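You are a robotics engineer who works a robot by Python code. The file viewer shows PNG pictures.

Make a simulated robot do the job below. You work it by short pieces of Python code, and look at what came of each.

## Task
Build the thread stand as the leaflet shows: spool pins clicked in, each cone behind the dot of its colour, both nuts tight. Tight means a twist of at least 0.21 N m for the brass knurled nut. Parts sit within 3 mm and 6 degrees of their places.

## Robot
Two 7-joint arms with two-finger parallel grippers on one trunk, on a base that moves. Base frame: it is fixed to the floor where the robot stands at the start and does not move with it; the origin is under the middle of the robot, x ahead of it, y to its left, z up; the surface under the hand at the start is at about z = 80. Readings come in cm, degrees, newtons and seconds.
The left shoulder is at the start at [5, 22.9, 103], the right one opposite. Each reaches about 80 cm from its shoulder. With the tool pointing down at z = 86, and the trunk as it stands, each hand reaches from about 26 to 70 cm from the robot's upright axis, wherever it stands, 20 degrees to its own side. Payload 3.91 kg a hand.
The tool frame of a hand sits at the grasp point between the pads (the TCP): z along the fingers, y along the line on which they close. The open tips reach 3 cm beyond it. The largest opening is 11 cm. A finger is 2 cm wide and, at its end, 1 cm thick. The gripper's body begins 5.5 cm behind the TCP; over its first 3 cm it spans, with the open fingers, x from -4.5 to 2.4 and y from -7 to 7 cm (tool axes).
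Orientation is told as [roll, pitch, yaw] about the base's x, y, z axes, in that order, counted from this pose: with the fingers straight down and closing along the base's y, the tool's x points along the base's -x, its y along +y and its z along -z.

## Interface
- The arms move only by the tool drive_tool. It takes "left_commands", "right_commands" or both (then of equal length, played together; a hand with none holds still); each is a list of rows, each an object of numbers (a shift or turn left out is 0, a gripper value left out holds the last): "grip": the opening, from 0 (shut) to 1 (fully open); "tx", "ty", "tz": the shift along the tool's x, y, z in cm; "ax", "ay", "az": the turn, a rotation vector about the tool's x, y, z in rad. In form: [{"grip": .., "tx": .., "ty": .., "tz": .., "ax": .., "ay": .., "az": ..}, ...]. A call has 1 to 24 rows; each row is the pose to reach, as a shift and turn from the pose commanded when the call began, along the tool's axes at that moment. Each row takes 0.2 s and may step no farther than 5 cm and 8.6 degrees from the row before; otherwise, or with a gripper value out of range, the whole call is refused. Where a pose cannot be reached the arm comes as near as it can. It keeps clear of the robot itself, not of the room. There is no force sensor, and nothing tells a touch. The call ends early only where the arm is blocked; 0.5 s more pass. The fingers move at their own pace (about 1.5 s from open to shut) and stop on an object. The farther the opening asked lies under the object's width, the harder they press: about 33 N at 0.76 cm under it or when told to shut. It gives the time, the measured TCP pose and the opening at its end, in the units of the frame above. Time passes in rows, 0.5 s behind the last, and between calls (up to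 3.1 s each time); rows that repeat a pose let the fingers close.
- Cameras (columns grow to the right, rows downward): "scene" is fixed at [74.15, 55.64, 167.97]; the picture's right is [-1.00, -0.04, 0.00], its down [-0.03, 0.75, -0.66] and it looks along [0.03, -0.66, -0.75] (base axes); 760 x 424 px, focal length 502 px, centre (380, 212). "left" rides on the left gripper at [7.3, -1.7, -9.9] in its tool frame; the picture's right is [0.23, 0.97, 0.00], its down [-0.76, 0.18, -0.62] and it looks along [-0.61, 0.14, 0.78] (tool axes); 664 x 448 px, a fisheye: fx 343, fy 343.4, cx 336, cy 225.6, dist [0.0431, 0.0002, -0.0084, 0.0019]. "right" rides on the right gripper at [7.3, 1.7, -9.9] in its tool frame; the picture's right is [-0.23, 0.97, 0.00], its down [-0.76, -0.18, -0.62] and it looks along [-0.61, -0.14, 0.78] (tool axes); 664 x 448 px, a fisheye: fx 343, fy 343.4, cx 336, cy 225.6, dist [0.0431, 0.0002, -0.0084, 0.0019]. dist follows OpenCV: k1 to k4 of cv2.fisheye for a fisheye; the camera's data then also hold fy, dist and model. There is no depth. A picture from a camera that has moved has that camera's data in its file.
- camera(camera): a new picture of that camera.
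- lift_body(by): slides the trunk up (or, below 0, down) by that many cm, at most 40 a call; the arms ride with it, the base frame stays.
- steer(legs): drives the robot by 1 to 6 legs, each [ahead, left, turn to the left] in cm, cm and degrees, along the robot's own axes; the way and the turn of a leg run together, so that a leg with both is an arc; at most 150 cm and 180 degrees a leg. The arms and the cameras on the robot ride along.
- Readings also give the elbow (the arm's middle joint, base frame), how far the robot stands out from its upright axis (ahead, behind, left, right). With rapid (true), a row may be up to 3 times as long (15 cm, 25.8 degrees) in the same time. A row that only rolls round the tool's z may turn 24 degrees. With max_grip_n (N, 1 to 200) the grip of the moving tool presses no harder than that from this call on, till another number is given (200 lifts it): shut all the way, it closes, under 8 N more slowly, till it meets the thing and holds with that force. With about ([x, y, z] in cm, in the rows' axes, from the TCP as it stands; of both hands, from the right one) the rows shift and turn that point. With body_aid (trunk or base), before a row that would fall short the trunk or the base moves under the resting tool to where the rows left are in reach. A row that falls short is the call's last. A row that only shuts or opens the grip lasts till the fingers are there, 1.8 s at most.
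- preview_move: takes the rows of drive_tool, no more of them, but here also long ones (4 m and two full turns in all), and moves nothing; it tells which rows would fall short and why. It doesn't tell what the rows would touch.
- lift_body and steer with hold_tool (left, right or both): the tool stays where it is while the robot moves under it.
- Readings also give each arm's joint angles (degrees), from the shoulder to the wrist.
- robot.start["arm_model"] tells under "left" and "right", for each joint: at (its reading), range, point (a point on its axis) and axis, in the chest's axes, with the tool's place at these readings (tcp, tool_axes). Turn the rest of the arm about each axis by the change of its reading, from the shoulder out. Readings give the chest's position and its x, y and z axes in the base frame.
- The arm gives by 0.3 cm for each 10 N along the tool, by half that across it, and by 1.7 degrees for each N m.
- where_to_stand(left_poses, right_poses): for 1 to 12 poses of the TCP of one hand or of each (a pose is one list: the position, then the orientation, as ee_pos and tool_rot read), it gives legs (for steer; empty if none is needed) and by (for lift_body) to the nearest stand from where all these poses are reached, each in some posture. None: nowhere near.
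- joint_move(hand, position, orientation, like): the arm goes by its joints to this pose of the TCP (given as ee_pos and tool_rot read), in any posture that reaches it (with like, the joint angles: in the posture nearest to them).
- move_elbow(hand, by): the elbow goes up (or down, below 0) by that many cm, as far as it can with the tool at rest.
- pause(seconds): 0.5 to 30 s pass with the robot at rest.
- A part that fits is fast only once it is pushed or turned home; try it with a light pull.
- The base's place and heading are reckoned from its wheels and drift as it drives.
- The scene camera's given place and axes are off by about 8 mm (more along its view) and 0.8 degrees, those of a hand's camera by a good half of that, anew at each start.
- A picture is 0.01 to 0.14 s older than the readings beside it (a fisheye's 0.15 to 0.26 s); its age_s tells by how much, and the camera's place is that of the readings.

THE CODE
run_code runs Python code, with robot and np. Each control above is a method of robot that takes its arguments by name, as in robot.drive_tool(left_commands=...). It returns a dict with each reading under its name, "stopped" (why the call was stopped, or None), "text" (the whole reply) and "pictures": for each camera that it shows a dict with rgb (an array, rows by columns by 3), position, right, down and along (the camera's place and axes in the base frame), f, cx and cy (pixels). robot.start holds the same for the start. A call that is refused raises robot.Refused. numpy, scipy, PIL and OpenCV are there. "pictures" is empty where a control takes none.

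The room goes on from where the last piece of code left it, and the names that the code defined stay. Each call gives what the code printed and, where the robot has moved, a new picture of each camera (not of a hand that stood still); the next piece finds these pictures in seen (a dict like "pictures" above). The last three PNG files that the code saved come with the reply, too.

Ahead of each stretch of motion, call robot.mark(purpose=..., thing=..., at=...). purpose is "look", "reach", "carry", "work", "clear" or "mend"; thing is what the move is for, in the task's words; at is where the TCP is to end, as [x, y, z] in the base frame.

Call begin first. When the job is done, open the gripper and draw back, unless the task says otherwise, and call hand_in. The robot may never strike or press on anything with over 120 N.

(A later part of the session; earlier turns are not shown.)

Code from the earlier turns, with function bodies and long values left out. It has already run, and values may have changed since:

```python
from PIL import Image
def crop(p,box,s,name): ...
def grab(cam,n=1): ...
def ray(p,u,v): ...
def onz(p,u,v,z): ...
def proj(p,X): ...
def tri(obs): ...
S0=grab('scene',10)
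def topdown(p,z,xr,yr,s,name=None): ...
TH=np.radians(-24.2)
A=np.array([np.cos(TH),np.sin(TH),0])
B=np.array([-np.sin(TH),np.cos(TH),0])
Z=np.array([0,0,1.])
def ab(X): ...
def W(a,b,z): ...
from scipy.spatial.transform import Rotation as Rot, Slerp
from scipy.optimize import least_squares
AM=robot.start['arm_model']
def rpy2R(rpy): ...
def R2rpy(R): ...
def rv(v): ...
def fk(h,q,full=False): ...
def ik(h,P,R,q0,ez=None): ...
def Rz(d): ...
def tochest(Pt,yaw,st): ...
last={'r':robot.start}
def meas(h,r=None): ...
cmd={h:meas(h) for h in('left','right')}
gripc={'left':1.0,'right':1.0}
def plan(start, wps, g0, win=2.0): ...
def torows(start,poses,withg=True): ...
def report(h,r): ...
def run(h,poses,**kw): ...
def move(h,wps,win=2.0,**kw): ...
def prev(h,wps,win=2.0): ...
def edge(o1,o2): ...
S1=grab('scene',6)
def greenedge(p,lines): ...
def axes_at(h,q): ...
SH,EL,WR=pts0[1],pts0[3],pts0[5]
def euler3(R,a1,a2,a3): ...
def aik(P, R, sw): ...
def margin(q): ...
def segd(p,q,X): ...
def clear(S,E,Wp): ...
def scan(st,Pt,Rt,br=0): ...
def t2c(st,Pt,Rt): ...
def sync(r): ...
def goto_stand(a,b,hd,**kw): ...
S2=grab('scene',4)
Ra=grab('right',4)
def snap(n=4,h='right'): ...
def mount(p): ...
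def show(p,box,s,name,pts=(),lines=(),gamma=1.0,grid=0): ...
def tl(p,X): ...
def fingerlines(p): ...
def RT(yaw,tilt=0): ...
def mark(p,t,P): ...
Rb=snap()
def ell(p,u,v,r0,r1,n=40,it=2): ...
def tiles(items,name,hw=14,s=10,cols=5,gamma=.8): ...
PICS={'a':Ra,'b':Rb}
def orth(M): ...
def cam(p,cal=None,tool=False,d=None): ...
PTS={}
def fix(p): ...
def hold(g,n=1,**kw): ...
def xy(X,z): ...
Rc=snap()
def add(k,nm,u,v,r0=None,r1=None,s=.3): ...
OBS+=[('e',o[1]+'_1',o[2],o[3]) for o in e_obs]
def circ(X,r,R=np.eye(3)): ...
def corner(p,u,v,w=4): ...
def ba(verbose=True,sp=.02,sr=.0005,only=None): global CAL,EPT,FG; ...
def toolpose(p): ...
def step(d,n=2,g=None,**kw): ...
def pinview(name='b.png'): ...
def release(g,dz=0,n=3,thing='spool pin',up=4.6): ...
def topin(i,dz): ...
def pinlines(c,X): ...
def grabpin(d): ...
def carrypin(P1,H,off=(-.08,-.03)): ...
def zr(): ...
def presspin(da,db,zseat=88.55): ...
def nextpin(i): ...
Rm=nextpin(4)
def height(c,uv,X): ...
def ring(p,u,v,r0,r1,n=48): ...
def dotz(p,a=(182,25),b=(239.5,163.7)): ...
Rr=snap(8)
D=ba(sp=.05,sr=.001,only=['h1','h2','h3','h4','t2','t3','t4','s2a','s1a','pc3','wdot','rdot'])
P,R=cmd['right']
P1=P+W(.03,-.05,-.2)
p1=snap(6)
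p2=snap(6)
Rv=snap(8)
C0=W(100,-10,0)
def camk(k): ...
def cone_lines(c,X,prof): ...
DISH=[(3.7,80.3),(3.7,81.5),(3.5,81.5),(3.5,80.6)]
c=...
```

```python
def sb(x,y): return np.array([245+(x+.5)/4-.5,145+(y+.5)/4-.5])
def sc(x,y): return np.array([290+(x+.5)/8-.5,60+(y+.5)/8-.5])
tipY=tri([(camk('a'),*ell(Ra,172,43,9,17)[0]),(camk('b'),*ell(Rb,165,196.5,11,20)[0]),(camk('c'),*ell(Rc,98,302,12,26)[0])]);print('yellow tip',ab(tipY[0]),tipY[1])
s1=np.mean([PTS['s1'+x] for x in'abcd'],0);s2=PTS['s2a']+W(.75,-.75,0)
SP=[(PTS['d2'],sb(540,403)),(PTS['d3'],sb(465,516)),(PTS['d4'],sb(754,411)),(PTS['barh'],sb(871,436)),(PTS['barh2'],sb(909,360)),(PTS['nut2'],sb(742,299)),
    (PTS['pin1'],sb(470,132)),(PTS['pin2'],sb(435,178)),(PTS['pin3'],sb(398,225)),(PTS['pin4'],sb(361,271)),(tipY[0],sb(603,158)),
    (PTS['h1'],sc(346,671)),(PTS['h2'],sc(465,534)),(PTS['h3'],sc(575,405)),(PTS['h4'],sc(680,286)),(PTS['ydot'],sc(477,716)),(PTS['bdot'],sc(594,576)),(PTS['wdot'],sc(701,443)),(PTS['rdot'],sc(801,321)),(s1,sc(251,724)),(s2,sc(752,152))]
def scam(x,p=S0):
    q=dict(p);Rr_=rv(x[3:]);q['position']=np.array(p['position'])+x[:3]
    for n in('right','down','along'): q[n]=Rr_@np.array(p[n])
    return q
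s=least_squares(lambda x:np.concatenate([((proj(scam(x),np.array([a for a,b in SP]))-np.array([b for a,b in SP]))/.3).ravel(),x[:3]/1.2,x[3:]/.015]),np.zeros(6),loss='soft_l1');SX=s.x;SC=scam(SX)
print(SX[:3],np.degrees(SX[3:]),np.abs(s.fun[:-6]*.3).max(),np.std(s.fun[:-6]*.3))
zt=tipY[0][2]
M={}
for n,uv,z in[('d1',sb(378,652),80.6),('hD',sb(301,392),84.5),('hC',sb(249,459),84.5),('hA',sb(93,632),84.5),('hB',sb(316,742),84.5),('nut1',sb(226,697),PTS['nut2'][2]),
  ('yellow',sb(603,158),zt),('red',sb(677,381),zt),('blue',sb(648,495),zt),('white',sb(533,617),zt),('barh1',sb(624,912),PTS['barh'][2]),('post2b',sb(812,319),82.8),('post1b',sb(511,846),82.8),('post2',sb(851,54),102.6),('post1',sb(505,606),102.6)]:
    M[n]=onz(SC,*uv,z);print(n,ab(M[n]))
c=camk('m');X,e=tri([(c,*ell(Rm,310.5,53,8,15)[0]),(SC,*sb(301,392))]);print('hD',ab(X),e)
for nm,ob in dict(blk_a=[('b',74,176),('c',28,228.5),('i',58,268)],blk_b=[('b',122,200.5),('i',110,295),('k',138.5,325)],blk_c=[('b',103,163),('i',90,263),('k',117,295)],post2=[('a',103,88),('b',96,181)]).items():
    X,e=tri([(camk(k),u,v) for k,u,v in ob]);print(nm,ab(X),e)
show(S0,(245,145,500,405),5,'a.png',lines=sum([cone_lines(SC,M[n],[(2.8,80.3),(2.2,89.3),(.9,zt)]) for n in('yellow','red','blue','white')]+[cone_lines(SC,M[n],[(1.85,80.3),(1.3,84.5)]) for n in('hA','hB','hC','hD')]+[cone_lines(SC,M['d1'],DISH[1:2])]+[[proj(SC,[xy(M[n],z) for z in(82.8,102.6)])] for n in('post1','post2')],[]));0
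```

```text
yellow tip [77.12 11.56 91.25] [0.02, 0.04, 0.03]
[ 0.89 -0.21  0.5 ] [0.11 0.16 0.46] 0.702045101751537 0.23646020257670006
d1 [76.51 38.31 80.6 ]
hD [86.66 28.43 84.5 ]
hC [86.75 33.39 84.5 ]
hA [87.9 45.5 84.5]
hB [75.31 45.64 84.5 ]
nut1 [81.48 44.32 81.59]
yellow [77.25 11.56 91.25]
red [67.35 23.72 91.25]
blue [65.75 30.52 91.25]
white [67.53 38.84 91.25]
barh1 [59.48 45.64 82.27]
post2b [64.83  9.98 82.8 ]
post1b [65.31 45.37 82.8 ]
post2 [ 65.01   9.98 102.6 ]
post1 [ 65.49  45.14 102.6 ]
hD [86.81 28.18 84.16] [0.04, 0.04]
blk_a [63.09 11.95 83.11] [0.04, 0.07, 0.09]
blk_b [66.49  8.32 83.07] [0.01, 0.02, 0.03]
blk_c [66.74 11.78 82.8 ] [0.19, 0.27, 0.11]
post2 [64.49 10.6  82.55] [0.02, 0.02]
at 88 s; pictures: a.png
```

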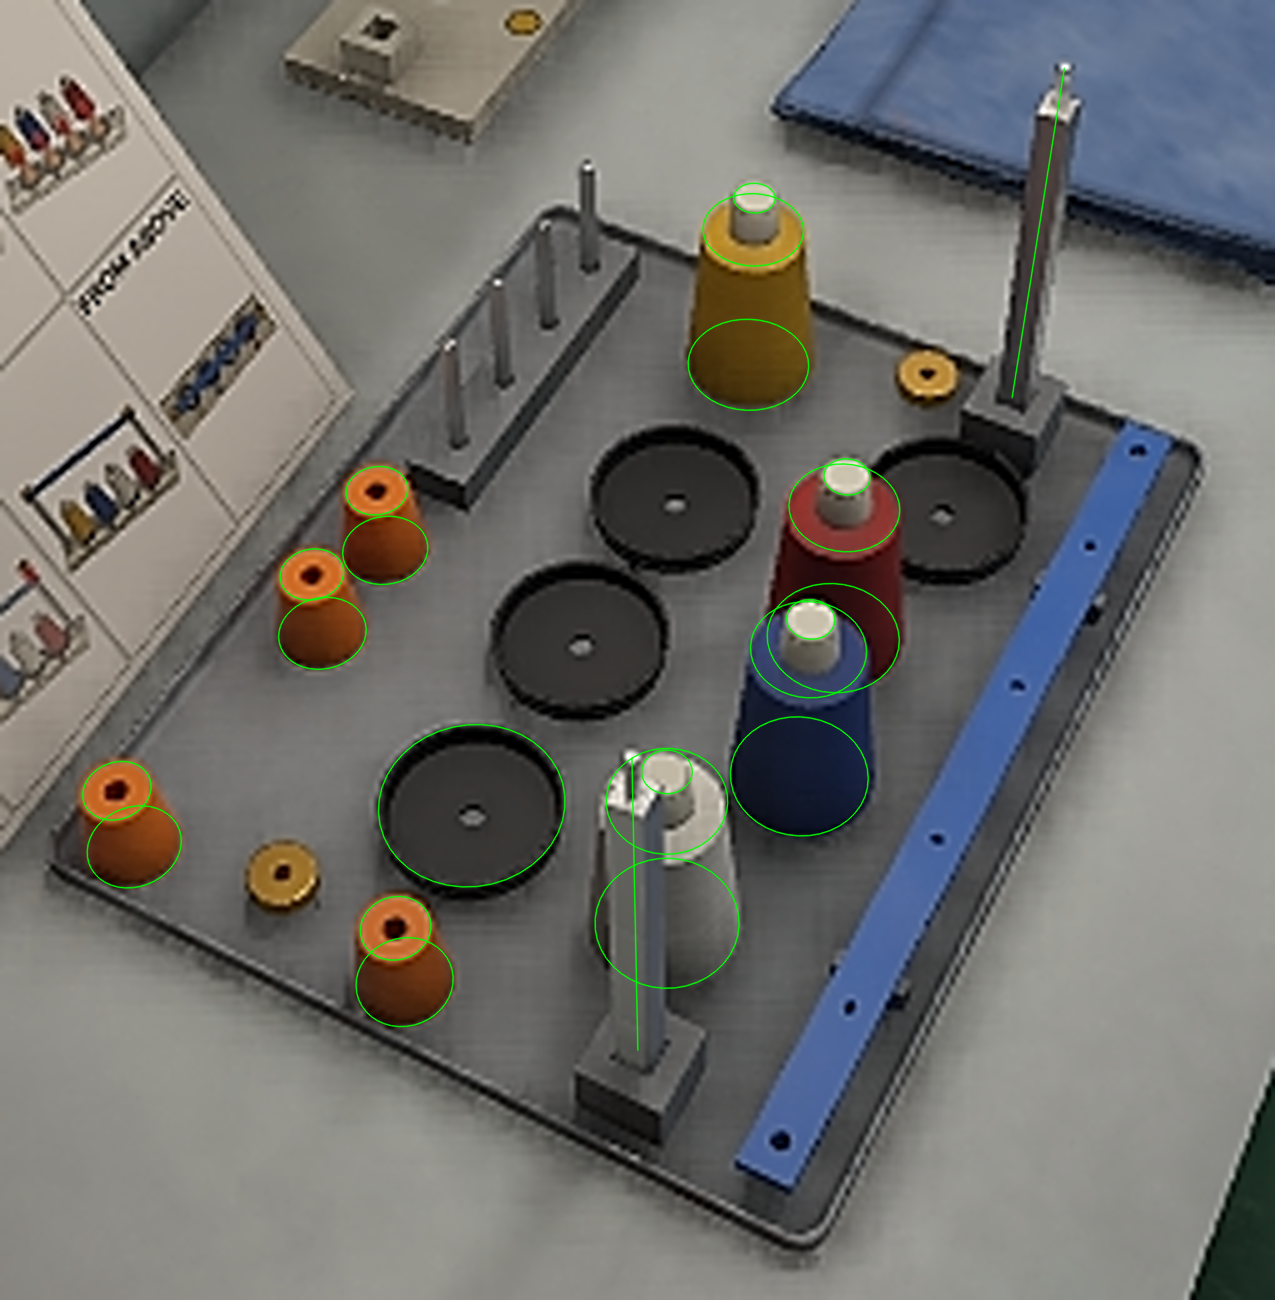

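```python
ct=cam(Ra,tool=True)
for uv in((92,333.5),(566,263),(609,342),(66,398)):
    o,d=ray(ct,*uv);print(uv,[o+d*(z-o[2])/d[2] for z in(-5.5,)],o+d*(2.4-o[0])/d[0])
def gboxes(w,sy=1):
    Bx=[]
    for s in(1,-1):
        Bx+=[(-1,1,*sorted([s*w/2,s*(w/2+1)]),0,3),(-1,1,*sorted([s*w/2,s*(w/2+1.6)]),-4.5,0),(-1.3,1.3,*sorted([s*(w/2-.2),s*(w/2+1.7)]),-6,-4.5)]
    Bx+=[(-2.4,2.4,-5.6,5.6,-8.5,-5.5),(-2.7,2.7,-6.1,6.1,-12,-8.5),(-4.5,-2.4,-2.2,2.2,-10.5,-6),(6.4,9.8,*sorted([sy*.2,sy*3.6]),-12.6,-9.0)]
    return Bx
def boxlines(c,P,R,Bx):
    L=[]
    for x0,x1,y0,y1,z0,z1 in Bx:
        V=np.array([[x,y,z] for x in(x0,x1) for y in(y0,y1) for z in(z0,z1)])@R.T+P
        for i,j in[(0,1),(2,3),(4,5),(6,7),(0,2),(1,3),(4,6),(5,7),(0,4),(1,5),(2,6),(3,7)]: L.append(proj(c,V[[i,j]]))
    for z,rr in((-12.5,4),(-15,4),(-19,4)): L.append(proj(c,circ(P+R[:,2]*z,rr,R)))
    return L
S0c=scam(SX*[0,0,0,0,0,0]+SX)
show(S1,(520,270,760,424),5,'a.png',lines=boxlines(SC,np.array([49.96,21.95,105.92]),rpy2R([.6,-72.1,-24.5]),gboxes(11,-1)),gamma=.6)
show(S2,(320,0,460,160),7,'b.png',lines=boxlines(SC,Ra['P'],Ra['R'],gboxes(11)),gamma=.6);0
```

```text
(92, 333.5) [array([ 2.22, -5.55, -5.5 ])] [ 2.4  -5.27 -5.64]
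(566, 263) [array([ 2.26,  5.6 , -5.5 ])] [ 2.4   5.51 -5.61]
(609, 342) [array([-2.04,  8.37, -5.5 ])] [ 2.4   5.47 -7.4 ]
(66, 398) [array([ -2.47, -12.51,  -5.5 ])] [ 2.4  -5.15 -7.49]
at 88 s; pictures: a.png, b.png
```

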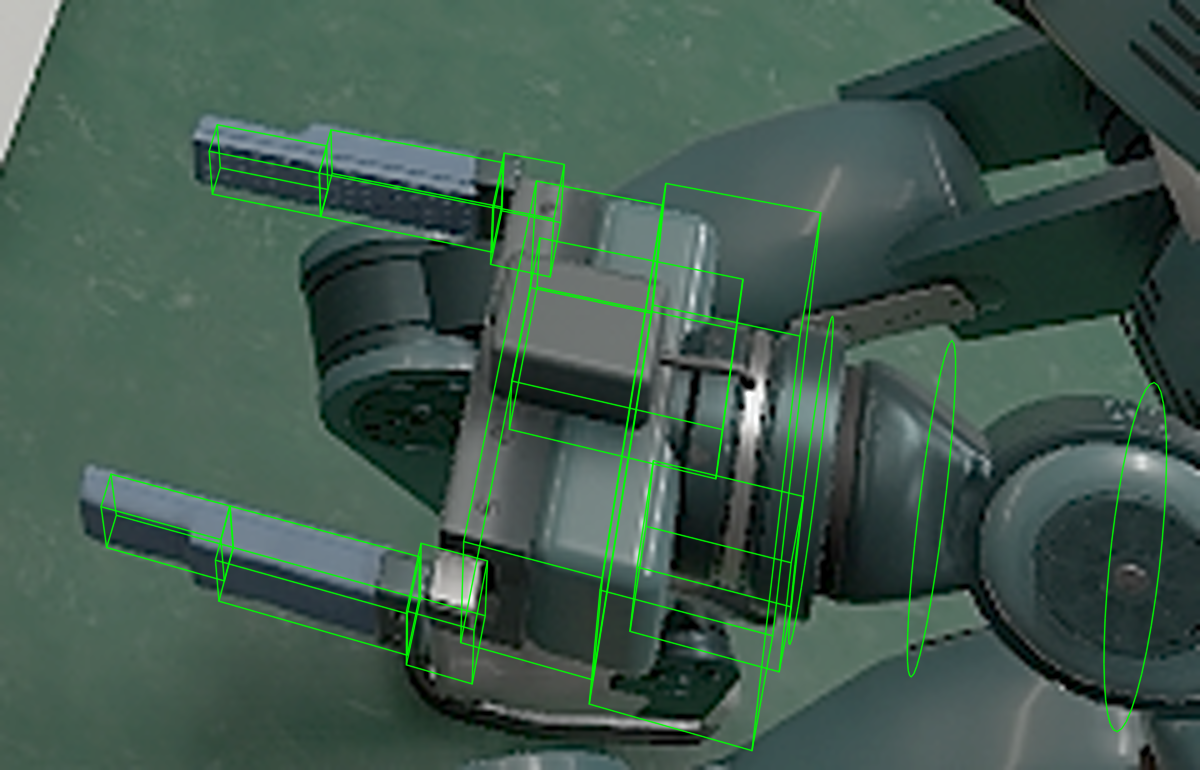

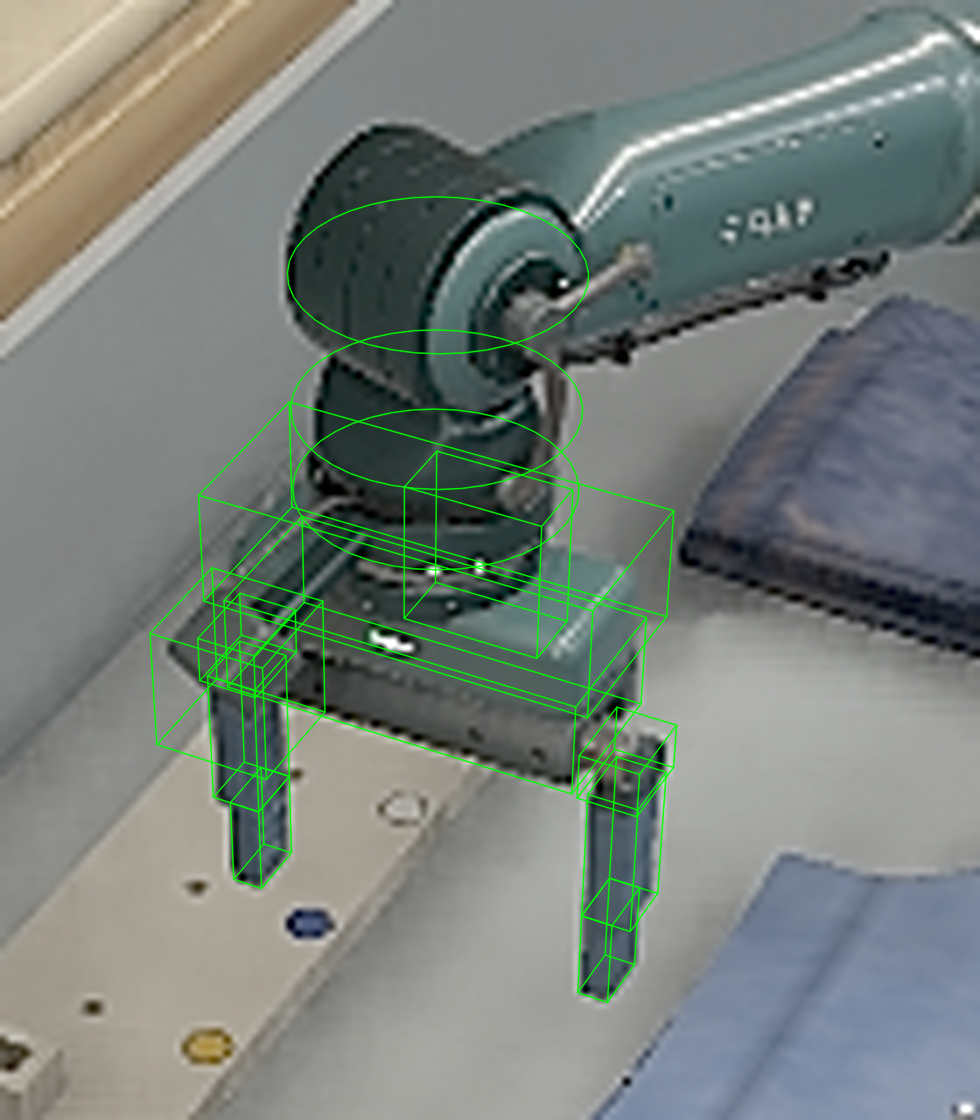

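```python
def gboxes(w,sy=1):
    Bx=[]
    for s in(1,-1):
        Bx+=[(-1,1,*sorted([s*w/2,s*(w/2+1.05)]),0,3),(-1.05,1.05,*sorted([s*w/2,s*(w/2+1.6)]),-4.5,0),(-1.3,1.3,*sorted([s*(w/2-.2),s*(w/2+1.7)]),-6,-4.5)]
    return Bx+[(-2.4,2.4,-5.6,5.6,-10.8,-5.5),(-4.5,-2.4,-2,2,-10.3,-5.8),(6.5,9.7,.5,3.7,-12.4,-8.7),(3,7,0,2.8,-13.5,-11)]
_gc={}
def gpts(w):
    w=round(w,2)
    if w not in _gc:
        Pn=[]
        for x0,x1,y0,y1,z0,z1 in gboxes(w):
            g=[np.linspace(a,b,max(2,int(np.ceil((b-a)/.5))+1)) for a,b in((x0,x1),(y0,y1),(z0,z1))];G=np.stack(np.meshgrid(*g,indexing='ij'),-1)
            m=np.ones(G.shape[:3],bool);m[1:-1,1:-1,1:-1]=False;Pn.append(G[m])
        for z,rr in[(z,3.7) for z in np.arange(-11,-15.5,-1)]+[(-16.5,4.6),(-18,5),(-19,5),(-20.5,4.8),(-22,3.9),(-22.7,2.5)]: Pn.append(circ([0,0,z],rr))
        _gc[w]=np.vstack(Pn)
    return _gc[w]
def cyl(c,r0,r1,z0,z1):
    def f(X):
        t=np.clip((X[:,2]-z0)/(z1-z0),0,1);dr=np.hypot(X[:,0]-c[0],X[:,1]-c[1])-(r0+(r1-r0)*t);dz=np.maximum(z0-X[:,2],X[:,2]-z1)
        return np.hypot(np.maximum(dr,0),np.maximum(dz,0))+np.minimum(np.maximum(dr,dz),0)
    return f
def boxf(a0,a1,b0,b1,z0,z1):
    def f(X):
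        d=np.maximum(np.array([a0,b0,z0])-X,X-np.array([a1,b1,z1]));return np.linalg.norm(np.maximum(d,0),axis=1)+np.minimum(d.max(1),0)
    return f
def leaf(X):
    d=(92.6-X[:,0])*np.cos(.38)+(X[:,2]-80)*np.sin(.38);return np.maximum(d,np.maximum(18.5-X[:,1],X[:,2]-110))
def conef(c,z=80.3): return [cyl(c,2.85,2.2,z,z+9),cyl(c,1.15,.95,z+9,z+10.95)]
def postf(c,z=0): return [boxf(c[0]-.72,c[0]+.72,c[1]-.72,c[1]+.72,80,100.4+z),cyl(c,.35,.35,100,102.8+z)]
def blk(c): return [boxf(c[0]-1.8,c[0]+1.8,c[1]-1.8,c[1]+1.8,80,83.1)]
POS={n:ab(M[n])[:2] for n in('d1','yellow','red','blue','white','nut1','hA','hB','hC','hD')}
for n in('hA','hB','hC','hD'): POS[n]=POS[n]+[.12,-.25]
for n in('d2','d3','d4','nut2','h1','h2','h3','h4'): POS[n]=ab(PTS[n])[:2]
POS.update(post2=np.array([64.8,10.1]),post1=np.array([65.3,45.4]),s1=ab(s1)[:2],s2=ab(s2)[:2],yellow=np.array([77.12,11.56]))
OB={n:conef(POS[n]) for n in('yellow','red','blue','white')}
OB.update({n:[cyl(POS[n],3.7,3.7,80.3,81.5)] for n in('d1','d2','d3','d4')});OB.update({n:[cyl(POS[n],1.9,1.3,80.3,84.3)] for n in('hA','hB','hC','hD')})
OB.update({n:[cyl(POS[n],1.4,1.4,80.3,81.6)] for n in('nut1','nut2')});OB.update({n:postf(POS[n]) for n in('post1','post2')});OB.update({n+'blk':blk(POS[n]) for n in('post1','post2')})
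OB.update({'pin'+n[1]:[cyl(POS[n],.4,.4,81,88.7)] for n in('h1','h2','h3','h4')});OB.update({n:[boxf(POS[n][0]-1.5,POS[n][0]+1.5,POS[n][1]-1.5,POS[n][1]+1.5,81,83.5)] for n in('s1','s2')})
OB.update(bar=[boxf(58,60.5,8.6,47,80,82.3)],rack=[boxf(84.3,87.4,9,25,80,82.2)],leaflet=[leaf],wall=[boxf(114,200,-200,200,0,300)],shelf=[boxf(78.5,200,-100,100,133,140),boxf(79,84,-100,100,131.8,134)],
  rim=[boxf(56.6,90.8,47.5,48,80,81),boxf(56.6,90.8,7,7.5,80,81),boxf(56.6,57.1,7,48,80,81),boxf(90.3,90.8,7,48,80,81)],plate=[boxf(96.3,107.6,-35.5,4.4,80,81.22)])
TAB=np.stack([A,B,Z])
def gclear(P,R,w,skip=(),extra=None):
    G=gpts(w) if extra is None else np.vstack([gpts(w),extra]);X=(G@R.T+P)@TAB.T
    return min((round(float(f(X).min()),2),n) for n,fs in OB.items() if n not in skip for f in fs)
print({k:v.round(2).tolist() for k,v in POS.items()})
for n in('d1','d2','d3','d4'):
    res=[]
    for yaw in range(-360,0,15):
        res.append((yaw,*min(gclear(W(*POS[n],83.55+dz),RT(yaw),8.3,skip=[n]) for dz in(0,3,8))))
    print(n,[r for r in res if r[1]>0.1])
```

```text
{'d1': [76.51, 38.31], 'yellow': [77.12, 11.56], 'red': [67.35, 23.72], 'blue': [65.75, 30.52], 'white': [67.53, 38.84], 'nut1': [81.48, 44.32], 'hA': [88.02, 45.25], 'hB': [75.43, 45.39], 'hC': [86.87, 33.14], 'hD': [86.78, 28.18], 'd2': [76.51, 20.52], 'd3': [76.62, 29.01], 'd4': [65.7, 15.8], 'nut2': [69.23, 9.36], 'h1': [102.59, -3.53], 'h2': [102.63, -11.54], 'h3': [102.67, -19.57], 'h4': [102.7, -27.59], 'post2': [64.8, 10.1], 'post1': [65.3, 45.4], 's1': [102.58, 2.28], 's2': [102.74, -33.41]}
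d1 [(-330, 0.31, 'hB'), (-315, 1.43, 'hB'), (-300, 0.72, 'white'), (-285, 0.54, 'white'), (-270, 0.62, 'white'), (-255, 0.69, 'white'), (-240, 0.97, 'white'), (-225, 1.18, 'nut1'), (-210, 0.98, 'd3'), (-195, 0.35, 'd3'), (-150, 0.31, 'hB'), (-135, 1.43, 'hB'), (-120, 0.72, 'white'), (-105, 0.54, 'white'), (-90, 0.62, 'white'), (-75, 0.69, 'white'), (-60, 0.97, 'white'), (-45, 1.18, 'nut1'), (-30, 0.98, 'd3'), (-15, 0.35, 'd3')]
d2 [(-330, 0.24, 'd3'), (-315, 1.4, 'red'), (-300, 1.24, 'red'), (-285, 1.31, 'red'), (-270, 1.02, 'yellow'), (-255, 1.0, 'yellow'), (-240, 1.0, 'yellow'), (-225, 1.3, 'd3'), (-210, 0.14, 'd3'), (-150, 0.24, 'd3'), (-135, 1.4, 'red'), (-120, 1.24, 'red'), (-105, 1.31, 'red'), (-90, 1.41, 'red'), (-75, 1.68, 'red'), (-60, 1.87, 'yellow'), (-45, 1.3, 'd3'), (-30, 0.14, 'd3')]
d3 [(-330, 0.24, 'd2'), (-315, 1.0, 'red'), (-300, 1.24, 'red'), (-285, 2.53, 'blue'), (-270, 2.45, 'red'), (-255, 2.24, 'red'), (-240, 2.3, 'red'), (-225, 1.3, 'd2'), (-210, 0.14, 'd2'), (-150, 0.24, 'd2'), (-135, 1.43, 'd2'), (-120, 2.66, 'blue'), (-105, 2.53, 'blue'), (-90, 2.45, 'red'), (-75, 2.24, 'red'), (-60, 2.3, 'red'), (-45, 1.3, 'd2'), (-30, 0.14, 'd2')]
d4 [(-330, 0.26, 'post2'), (-315, 0.42, 'post2'), (-300, 0.2, 'bar'), (-150, 0.26, 'post2'), (-135, 0.41, 'post2'), (-60, 0.2, 'bar')]
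at 88 s; pictures: none, as the robot has not moved
```

```python
def stand():
    r=last['r'];x,y,h=r['robot x, y, heading'];p=ab([x,y,0]);return (p[0],p[1],h-np.degrees(TH),r['chest position'][2])
def armpts(st,P,R,sw):
    Pc,Rc=t2c(st,ab(P),TAB@R);qs,E=aik(Pc,Rc,sw)
    if not qs: return None
    o=np.array([st[0],st[1],st[3]]);Rh=Rz(st[2]);return qs,Rh@SH+o,Rh@E+o,ab(P-19*R[:,2])
def aclear(S,E,Wp,skip=()):
    t=np.linspace(0,1,25)[:,None];X=np.vstack([S+(E-S)*t,E+(Wp-E)*t]);rad=np.concatenate([np.interp(t[:,0],[0,.25,.35,.85,1],[11,7,4.3,4.3,6]),np.interp(t[:,0],[0,.15,.5,1],[6,4.8,4.5,4.3])])
    return min((round(float((f(X)-rad).min()),1),n) for n,fs in OB.items() if n not in skip for f in fs)
def swivel_now():
    q=np.array(last['r']['right_joint angles']);p,r_,pts=fk('right',q,True);u=(pts[5]-SH);u/=np.linalg.norm(u);up=Z-u*u[2];up/=np.linalg.norm(up);e=pts[3]-SH
    return np.degrees(np.arctan2(e@np.cross(u,up),e@up))
st=stand();print(st,swivel_now())
res=[]
for ph in range(0,360,10):
    dv=np.array([np.cos(np.radians(ph)),np.sin(np.radians(ph))]);c_=POS['d4']+3.6*dv
    for yaw in(ph-90,ph+90):
        yaw=(yaw+330)%360-330
        res.append((min(gclear(W(*c_,83.8+dz),RT(yaw),1.5,skip=['d4']) for dz in(0,3,8)),ph,yaw))
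print(sorted(res)[::-1][:16])
def report_arm(P,R,st=None,sws=(40,50,60,70,80,90,100),skip=()):
    st=st or stand()
    for sw in sws:
        a=armpts(st,P,R,sw)
        if a is None: print('far');return
        ok=[q.round(0) for q in a[0] if margin(q)>0 and q[5]>0];print('  sw',sw,'elbow',a[2].round(1),aclear(*a[1:],skip=skip),ok,'D',round(np.linalg.norm(a[3]-a[1]),1))
for n,P,yaw in(('d1',W(*POS['d1'],83.55),-135),('d2',W(*POS['d2'],83.55),-75),('d4',W(62.3,17,83.8),-110),('h4',W(*POS['h4'],84.5),-90)):
    print(n);report_arm(P,RT(yaw))
```

```text
(np.float64(25.38444635987466), np.float64(-4.302427570877432), np.float64(61.599999999999994), 114.89) 60.13283540690249
[((1.26, 'red'), 10, -80), ((1.25, 'red'), 30, -60), ((1.25, 'red'), 20, -70), ((0.96, 'bar'), 130, -140), ((0.87, 'red'), 10, -260), ((0.81, 'red'), 120, -150), ((0.68, 'yellow'), 0, -90), ((0.59, 'yellow'), 350, -100), ((0.42, 'bar'), 140, -130), ((0.42, 'bar'), 140, -310), ((0.41, 'red'), 40, -50), ((0.35, 'red'), 20, -250), ((0.3, 'red'), 130, -320), ((0.3, 'red'), 30, -240), ((0.25, 'post2'), 340, -110), ((0.12, 'post2'), 0, -270)]
d1
  sw 40 elbow [ 68.5  12.5 115.7] (7.5, 'post2') [array([  94.,   15., -142.,   43.,  -46.,   61.,   31.])] D 58.2
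  sw 50 elbow [ 69.4  11.7 114.5] (6.6, 'post2') [array([  92.,   18., -132.,   43.,  -56.,   64.,   33.])] D 58.2
  sw 60 elbow [ 70.   11.  113.2] (5.5, 'post2') [array([  89.,   20., -122.,   43.,  -66.,   68.,   35.])] D 58.2
  sw 70 elbow [ 70.5  10.3 111.8] (4.4, 'post2') [array([  85.,   22., -111.,   43.,  -76.,   71.,   37.])] D 58.2
  sw 80 elbow [ 70.7   9.8 110.2] (3.2, 'post2') [array([  82.,   23., -100.,   43.,  -85.,   75.,   37.])] D 58.2
  sw 90 elbow [ 70.6   9.5 108.6] (2.0, 'post2') [array([ 78.,  23., -90.,  43., -95.,  79.,  37.])] D 58.2
  sw 100 elbow [ 70.3   9.2 107. ] (0.7, 'post2') [array([  74.,   23.,  -79.,   43., -104.,   82.,   37.])] D 58.2
d2
  sw 40 elbow [ 75.7  -0.5 124.1] (2.4, 'shelf') [array([-63., 139.,  23.,  95., -66.,  43., -12.])] D 44.2
  sw 50 elbow [ 77.2  -2.8 121.6] (4.4, 'shelf') [array([ 112.,   47., -147.,   95.,  -75.,   50.,   -9.])] D 44.2
  sw 60 elbow [ 78.2  -4.8 118.7] (7.2, 'shelf') [array([ 105.,   53., -135.,   95.,  -82.,   57.,   -7.])] D 44.2
  sw 70 elbow [ 78.7  -6.5 115.5] (8.3, 'post2') [array([  95.,   57., -119.,   95.,  -89.,   64.,   -6.])] D 44.2
  sw 80 elbow [ 78.7  -7.9 112. ] (8.0, 'post2') [array([  82.,   60., -102.,   95.,  -96.,   72.,   -7.])] D 44.2
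  sw 90 elbow [ 78.3  -8.9 108.5] (7.6, 'post2') [array([  68.,   60.,  -82.,   95., -102.,   79.,   -8.])] D 44.2
  sw 100 elbow [ 77.3  -9.4 105. ] (7.2, 'post2') [array([  54.,   58.,  -64.,   95., -109.,   87.,  -10.])] D 44.2
d4
  sw 40 elbow [ 73.3   2.6 126.8] (1.4, 'post2') [] D 33.6
  sw 50 elbow [ 75.6   0.1 123.8] (0.8, 'post2') [array([-65., 140.,  32., 121., -93.,  46.,  64.])] D 33.6
  sw 60 elbow [ 77.3  -2.2 120.4] (0.1, 'post2') [array([ 108.,   47., -138.,  121.,  -97.,   54.,   63.])] D 33.6
  sw 70 elbow [ 78.3  -4.4 116.7] (-0.7, 'post2') [array([  98.,   53., -125.,  121., -101.,   63.,   61.])] D 33.6
  sw 80 elbow [ 78.6  -6.3 112.7] (-1.6, 'post2') [array([  85.,   57., -109.,  121., -105.,   72.,   59.])] D 33.6
  sw 90 elbow [ 78.2  -7.9 108.5] (-2.5, 'post2') [array([  69.,   58.,  -91.,  121., -109.,   80.,   56.])] D 33.6
  sw 100 elbow [ 77.1  -9.1 104.4] (-3.4, 'post2') [array([  54.,   57.,  -72.,  121., -113.,   88.,   53.])] D 33.6
h4
  sw 40 elbow [ 75.4 -25.3 115.8] (7.0, 'wall') [array([ 20.,  95., -71.,  42., -45.,  63., -92.])] D 58.4
  sw 50 elbow [ 74.9 -26.3 114.8] (7.0, 'wall') [array([  62.,   95., -104.,   42.,  -55.,   66.,  -89.])] D 58.4
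  sw 60 elbow [ 74.4 -27.  113.5] (7.0, 'wall') [array([  96.,   96., -127.,   42.,  -66.,   69.,  -87.])] D 58.4
  sw 70 elbow [ 73.9 -27.6 112.1] (7.0, 'wall') [array([-65.,  81.,  42.,  42., -75.,  72., -86.]), array([ 115.,   99., -138.,   42.,  -75.,   72.,  -86.])] D 58.4
  sw 80 elbow [ 73.5 -27.9 110.6] (7.0, 'wall') [array([-52.,  79.,  39.,  42., -85.,  76., -86.]), array([ 128.,  101., -141.,   42.,  -85.,   76.,  -86.])] D 58.4
  sw 90 elbow [ 73.2 -27.9 109.1] (7.0, 'wall') [array([-42.,  76.,  39.,  42., -94.,  80., -85.]), array([ 138.,  104., -141.,   42.,  -94.,   80.,  -85.])] D 58.4
  sw 100 elbow [ 72.9 -27.7 107.6] (7.0, 'wall') [array([ -33.,   73.,   40.,   42., -103.,   83.,  -86.]), array([ 147.,  107., -140.,   42., -103.,   83.,  -86.])] D 58.4
at 88 s; pictures: none, as the robot has not moved
```

```python
def jac(q):
    m=AM['right'];R=np.eye(3);t=np.zeros(3);ax=[];pt=[]
    for i in range(7):
        a=np.array(m['axis'][i]);a=a/np.linalg.norm(a);p=np.array(m['point'][i]);pt.append(R@p+t);ax.append(R@a)
        Ri=rv(a*np.radians(q[i]-m['at'][i]));t=t+R@(p-Ri@p);R=R@Ri
    P=R@np.array(m['tcp'])+t;RR=R@np.array(m['tool_axes']).T
    return P,RR,np.array([[*np.cross(a,P-p),*(a*30)] for a,p in zip(ax,pt)]).T,pt
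def simq(q,st,poses,Wq=np.ones(7)):
    q=np.array(q,float);out=[]
    for P,R,*_ in poses:
        Pc,Rc=t2c(st,ab(P),TAB@R)
        for it in range(8):
            p,r_,J,pt=jac(q);e=np.concatenate([Pc-p,Rot.from_matrix(Rc@r_.T).as_rotvec()*30])
            if np.linalg.norm(e)<.02: break
            e*=min(1,2/np.linalg.norm(e));Jw=J*Wq;q=q+np.degrees(Wq*(Jw.T@np.linalg.solve(Jw@Jw.T+.05*np.eye(6),e)))
        out.append((q.copy(),np.linalg.norm(e),pt))
    return out
q=[75.7,49.7,-82.0,76.1,-98.3,85.2,-13.6];s_=(25.53,3.81,50.2,115.35);P1_=W(85.9,23.1,88.5)
ps=plan((P1_,RT(-90)),[dict(P=xy(P1_,94.3)),dict(P=W(97.5,-12,94.3))],0);print(simq(q,s_,ps)[-1][:2],'obs [71.7, 91.1, -76.4, 72.6, -88.5, 85.7, -58.3]')
q=[65.8,97.7,-96.8,42.9,-64.3,72.2,-87.3];P1_=W(102.7,-27.5,88.4)
ps=plan((P1_,RT(-90)),[dict(P=xy(P1_,93.3)),dict(P=W(95.6,-25.1,93.7))],0);print(simq(q,st,ps)[-1][:2],'obs [69.7, 116.3, -87.4, 77.1, -77.6, 77.0, -68.6]')
def check(wps,win=1.6,skip=(),extra=None,start=None,q=None,g0=None,st=None,w=None,verbose=True):
    st=st or stand();ps=plan(start or cmd['right'],wps,gripc['right'] if g0 is None else g0,win);sim=simq(last['r']['right_joint angles'] if q is None else q,st,ps)
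    o=np.array([st[0],st[1],st[3]]);Rh=Rz(st[2]);gm=(99,);am=(99,);mm=(999,);Dm=0
    for i,((P,R,g),(qq,e,pt)) in enumerate(zip(ps,sim)):
        gm=min(gm,(*gclear(P,R,g*11 if w is None else w,skip,extra),i));am=min(am,(*aclear(Rh@pt[1]+o,Rh@pt[3]+o,Rh@pt[5]+o,skip),i));mm=min(mm,(round(margin(qq)),i));Dm=max(Dm,np.linalg.norm(pt[5]-pt[1]))
    if verbose: print(len(ps),'rows; hand',gm,'arm',am,'joint margin',mm,'reach',round(Dm,1),'end q',qq.round(0),'elbow',(Rh@pt[3]+o).round(1))
    return dict(start=ps[-1][:2],q=qq,g0=ps[-1][2])
P,R=cmd['right']
n1=check([dict(P=xy(P,93.3),v=2.2),dict(P=W(95.5,-22,94.5),R=RT(-90),g=.755,v=3)],skip=['pin4'],w=2.2)
n2=check([dict(P=W(83,6,96.5)),dict(P=W(*POS['d2'],96.5),R=RT(-75)),dict(P=W(*POS['d2'],88))],**n1)
n3=check([dict(P=W(*POS['d2'],83.55))],skip=['d2'],**n2)
```

```text
(array([ 75.85,  91.53, -80.28,  72.91, -88.34,  85.88, -58.44]), np.float64(0.012607485321100956)) obs [71.7, 91.1, -76.4, 72.6, -88.5, 85.7, -58.3]
(array([ 65.83, 116.64, -86.04,  78.29, -75.55,  75.01, -68.27]), np.float64(2.706625643380583e-05)) obs [69.7, 116.3, -87.4, 77.1, -77.6, 77.0, -68.6]
7 rows; hand (4.17, 's2', 0) arm (6.9, 'wall', 0) joint margin (32, 6) reach 57.8 end q [ 66. 115. -83.  81. -78.  77. -63.] elbow [ 68.5 -33.6 119.7]
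15 rows; hand (2.26, 'yellow', 9) arm (8.3, 'post2', 14) joint margin (16, 11) reach 48.1 end q [  64.   60.  -70.   98. -103.   89.   -8.] elbow [ 78.2  -9.5 108. ]
3 rows; hand (1.68, 'red', 2) arm (7.4, 'post2', 2) joint margin (27, 0) reach 44.2 end q [  60.   59.  -72.   95. -106.   83.   -9.] elbow [ 77.8  -9.3 106.5]
at 88 s; pictures: none, as the robot has not moved
```

```python
P,R=cmd['right']
move('right',[dict(P=xy(P,93.3),v=2.2),dict(P=W(95.5,-24,93.7),R=RT(-90),v=3)],win=1.6)
Rw=snap(8);PICS['w']=Rw;Rw['ep']=3;PICS['v']=Rv;Rv['ep']=3;c=cam(Rw);print(ab(c['P']))
L=[]
for k in('h3','h4'): L+=[proj(c,circ(PTS[k],.43)),proj(c,circ(xy(PTS[k],88.64),.24))]
show(Rw,(400,0,540,220),6,'b.png',lines=L,gamma=.8,grid=10);print([proj(c,PTS[n]) for n in('wdot','rdot','pc3','s2a')])
```

```text
t=90.3 right abz=[ 95.51 -23.92  93.8 ] rpy=[0.0, -0.1, -114.3] w=2.19 err(abz)=[0.01 0.08 0.1 ] erot=[-0.09  0.04 -0.1 ] q=[71.4, 115.7, -88.4, 78.4, -79.0, 77.0, -66.7] elbow=[ 67.93 -33.75 119.28] chest=[ 25.08  -3.88 115.49] stop=None
[ 95.43 -23.91  93.72]
[array([346.86,  37.71]), array([372.55, 150.47]), array([500.83, 210.98]), array([443.97, 213.46])]
at 90 s; pictures: scene, right, b.png
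```

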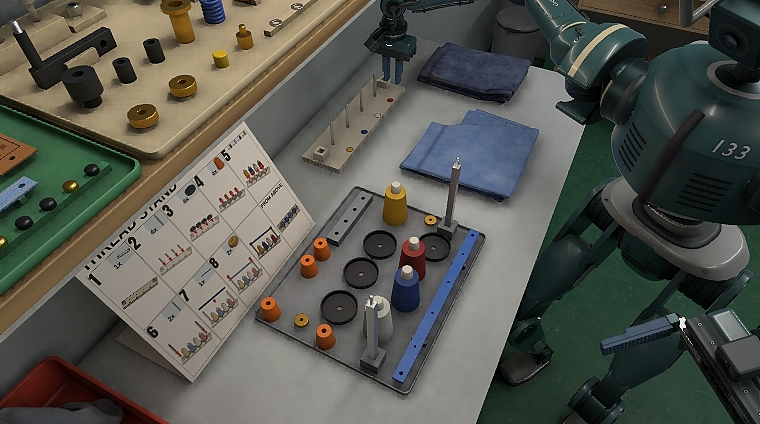

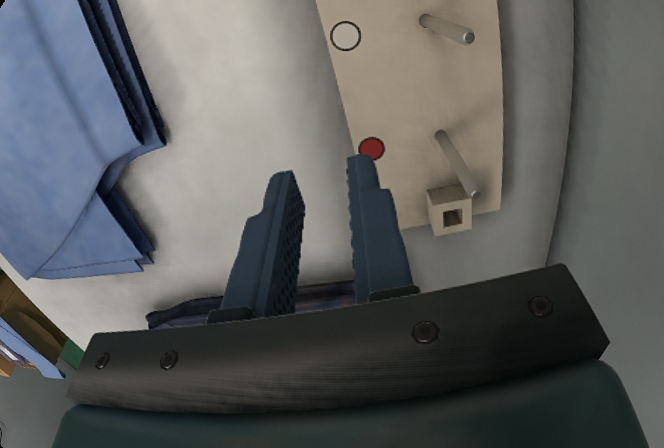

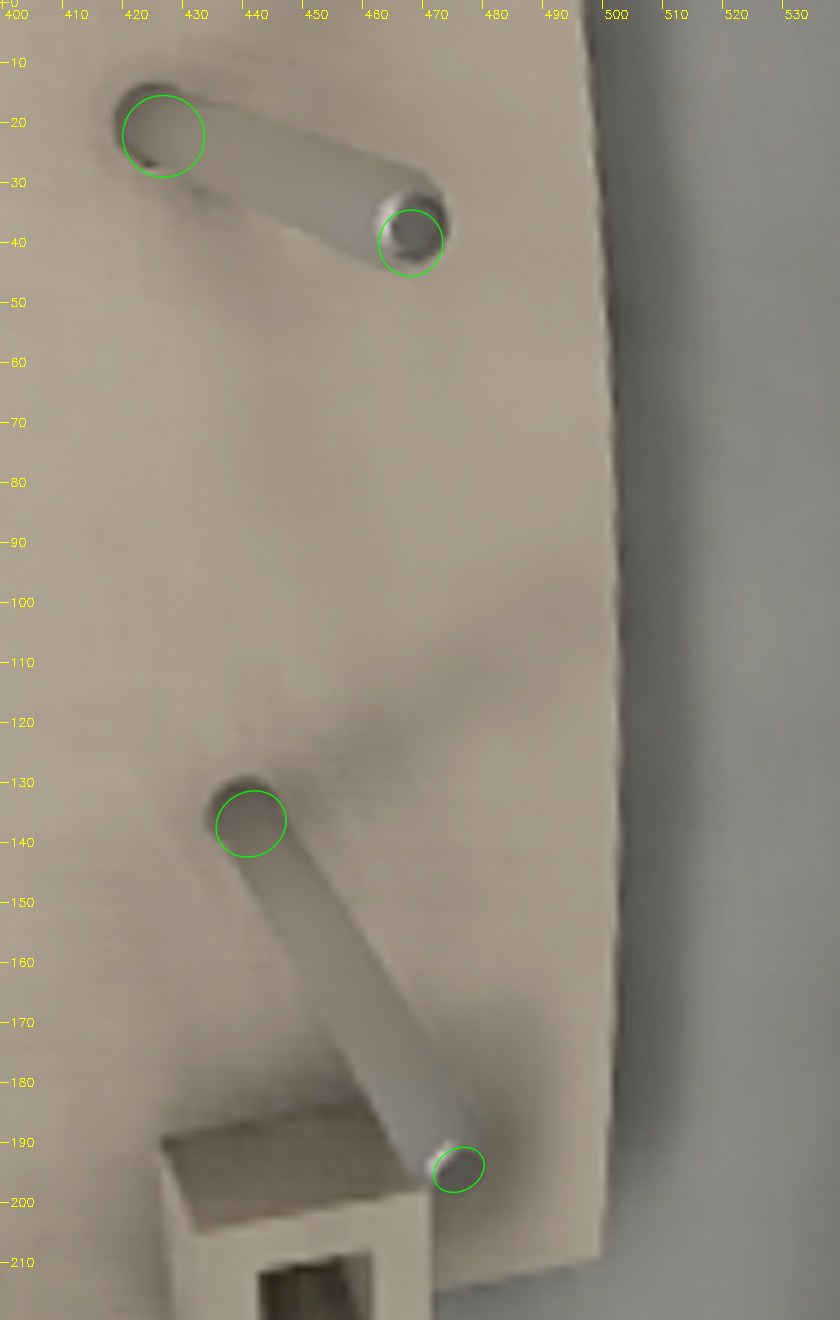

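```python
its=[]
OBS[:]=[(k,'t4old' if n=='t4' else n,c,s) for k,n,c,s in OBS];PTS['t4old']=PTS['t4'].copy()
add('v','wdot',*ring(Rv,182.1,29.6,14,21));add('v','rdot',*ring(Rv,240.3,169.8,12,19));add('v','h4',327.7,147.8,s=.5);add('v','t4',326,245,s=.4);add('v','pc3',*corner(Rv,430.5,241),s=.5);add('v','s2a',*corner(Rv,337,250),s=.5)
add('w','wdot',*ring(Rw,345.5,35.7,11,19));add('w','rdot',*ring(Rw,371.3,148.7,9,16),s=.5);add('w','h4',439.9,134.6,s=.5);add('w','h3',425.3,20.2,s=.5);add('w','t4',475.7,194.2,s=.4);add('w','t3',468.5,37.5,s=.4);add('w','pc3',*corner(Rw,499.8,209.2),s=.5)
for nm,u,v in[('s2a',442.7,211.7),('s2b',462,208)]: add('w',nm,*corner(Rw,u,v,3),s=.4)
tiles(its,'a.png',hw=12,s=8,cols=6)
D=ba(sp=.05,sr=.001,only=['h1','h2','h3','h4','t2','t3','t4','t4old','d2','d4'])
```

```text
cal [0.02 0.56 0.35] [-0.15  0.05  0.51] sd [0.04 0.03 0.08] [0.12 0.1  0.07] finger [0.96 0.06 2.99] cost 82.7 ep {0: array([0.08, 0.09, 0.14]), 1: array([0.01, 0.15, 0.11]), 2: array([-0.07, -0.04, -0.04])}
  d2 [76.5  20.54 80.63] [0.16 0.08 0.12]
  d4 [65.69 15.82 80.64] [0.17 0.09 0.12]
  h1 [102.57  -3.52  81.22] [0.06 0.06 0.09]
  h2 [102.62 -11.53  81.23] [0.05 0.05 0.09]
  h3 [102.65 -19.55  81.23] [0.04 0.05 0.09]
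  h4 [102.68 -27.57  81.22] [0.04 0.05 0.09]
  t2 [102.59 -11.52  88.66] [0.05 0.08 0.1 ]
  t3 [102.76 -19.58  88.61] [0.04 0.05 0.1 ]
  t4 [102.75 -27.75  88.65] [0.04 0.06 0.1 ]
  t4old [102.73 -27.68  88.93] [0.04 0.06 0.1 ]
[('b', 'pc2', [0.21, 0.92]), ('b', 'd2', [-0.92, -0.25]), ('s', 'h3', [-0.71, 0.18]), ('v', 's2a', [2.74, 1.65]), ('a', 'f1-1', [-0.24, -0.76]), ('c', 'f-11', [-0.39, -0.72]), ('c', 'f-1-1', [0.03, 0.77])]
at 90 s; pictures: a.png
```

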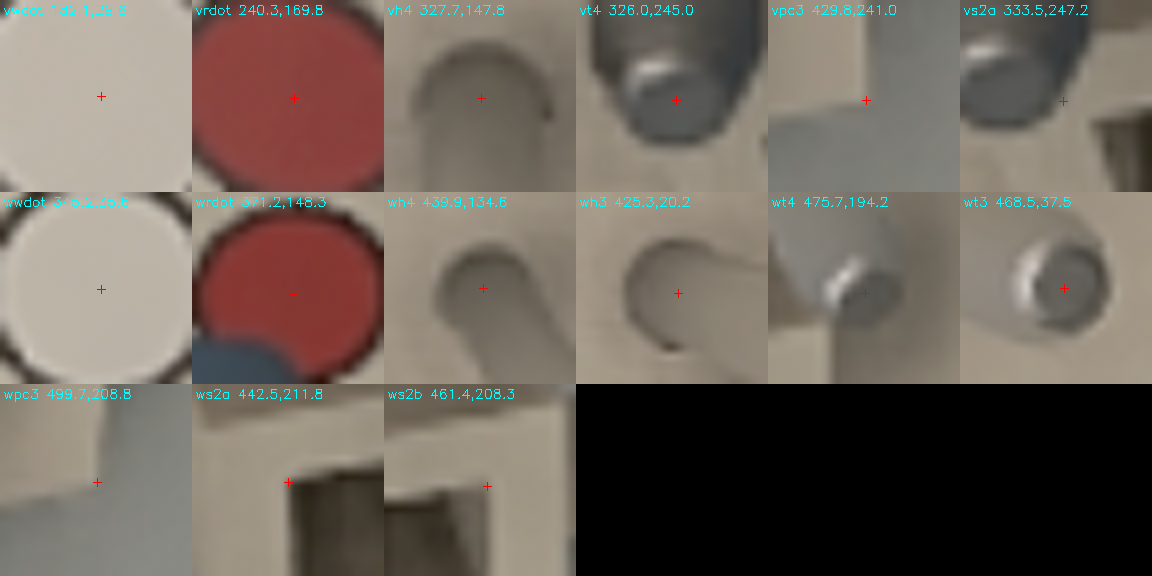

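```python
OBS[:]=[o for o in OBS if o[:2]!=('v','s2a')]
mark('reach','dish',W(*POS['d2'],83.55))
wp=[dict(P=W(83,6,96.5),g=.755),dict(P=W(*POS['d2'],96.5),R=RT(-75)),dict(P=W(*POS['d2'],89),v=2.5)]
check(wp);move('right',wp,win=1.6)
e=last['r']['right_elbow'][2]
r=robot.move_elbow(hand='right',by=float(round(116.5-e,1)));last['r']=r;report('right',r)
Rx=snap();PICS['x']=Rx;Rx['ep']=3;c=cam(Rx);print(ab(c['P']))
show(Rx,(0,0,664,448),2,'a.png',lines=cone_lines(c,W(*POS['d2'],0),DISH[1:3]+[(.47,80.6)])+fingerlines(c),grid=50);0
```

```text
17 rows; hand (2.28, 'yellow', 9) arm (8.9, 'post2', 16) joint margin (19, 11) reach 48.7 end q [  68.   61.  -75.   98. -101.   87.   -8.] elbow [ 78.4  -9.4 109.8]
t=93.9 right abz=[76.55 20.56 88.89] rpy=[-0.2, -0.3, -99.3] w=8.29 err(abz)=[ 0.04  0.03 -0.11] erot=[-0.26  0.25 -0.1 ] q=[66.2, 61.5, -72.3, 98.0, -101.3, 88.5, -8.3] elbow=[ 77.97  -9.47 109.19] chest=[ 24.97  -4.02 115.28] stop=None
t=95.3 right abz=[76.55 20.57 88.91] rpy=[-0.2, -0.2, -99.3] w=8.29 err(abz)=[ 0.04  0.04 -0.09] erot=[-0.17  0.23 -0.1 ] q=[96.1, 61.1, -111.5, 98.1, -89.1, 73.9, -6.9] elbow=[ 78.45  -8.34 115.92] chest=[ 25.15  -4.06 115.33] stop=None
[76.47 20.51 88.75]
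at 95 s; pictures: scene, right, a.png
```

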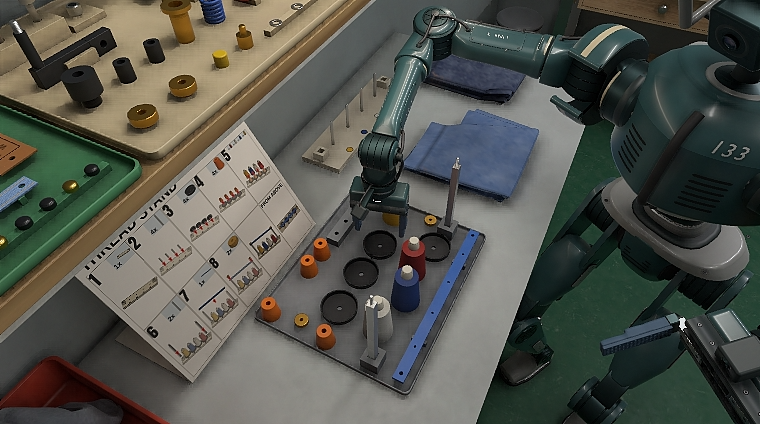

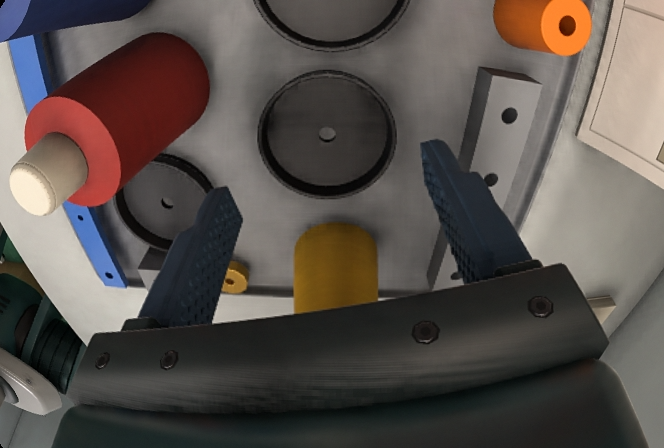

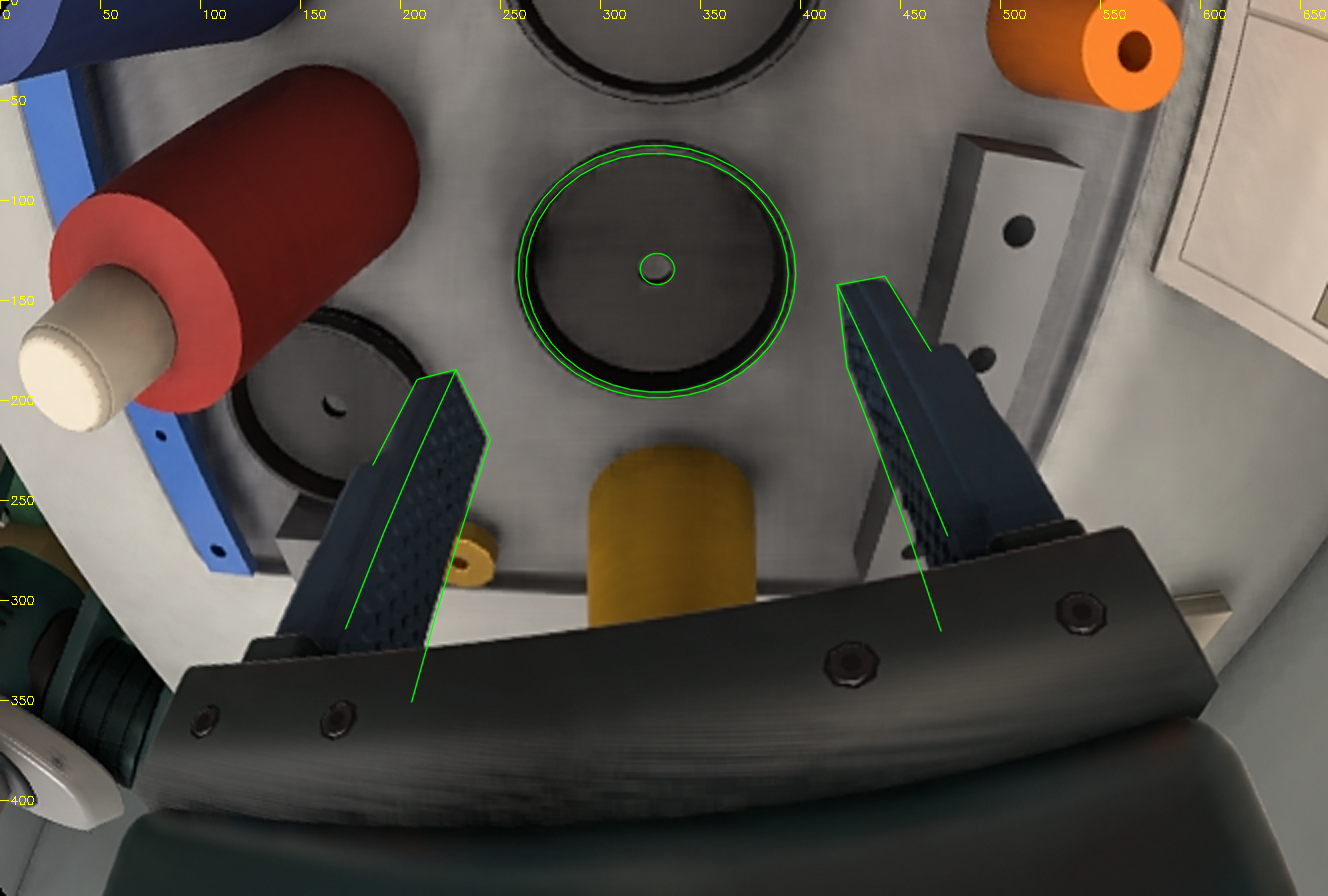

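```python
move('right',[dict(P=W(*POS['d2'],85.5),v=2),dict(P=W(*POS['d2'],83.65),v=1)],win=1.4)
r=hold(0.0,1,max_grip_n=15)
Ry=snap();c=cam(Ry);print(ab(c['P']))
ct=cam(Ry,tool=True)
def ontz(uv,z):
    o,d=ray(cam(Ra,tool=True),*uv);return o+d*(z-o[2])/d[2]
h,ax,e=ell(Ry,324,184,8,15);print(h,ax,ontz(h,c['P'][2]-80.62))
show(Ry,(0,0,664,448),2,'a.png',pts=[h],grid=50);0
```

```text
t=96.5 right abz=[76.56 20.9  84.35] rpy=[1.0, 0.5, -99.1] w=8.31 err(abz)=[0.05 0.38 0.7 ] erot=[ 0.33 -1.07  0.1 ] q=[91.8, 58.7, -114.6, 95.8, -92.5, 66.5, -5.8] elbow=[ 78.52  -6.94 115.29] chest=[ 25.01  -3.88 115.37] stop=None
t=101.7 right abz=[76.37 20.47 84.28] rpy=[1.0, -0.4, -99.1] w=3.89 err(abz)=[-0.14 -0.05  0.63] erot=[-0.55 -0.92  0.1 ] q=[91.6, 58.7, -114.5, 95.9, -92.6, 67.1, -5.7] elbow=[ 78.32  -6.95 114.83] chest=[ 25.01  -3.89 115.35] stop=None
[76.37 20.54 84.17]
[322.32 183.39] [12.64 10.44] [-0.34 -0.2   3.55]
at 102 s; pictures: scene, right, a.png
```

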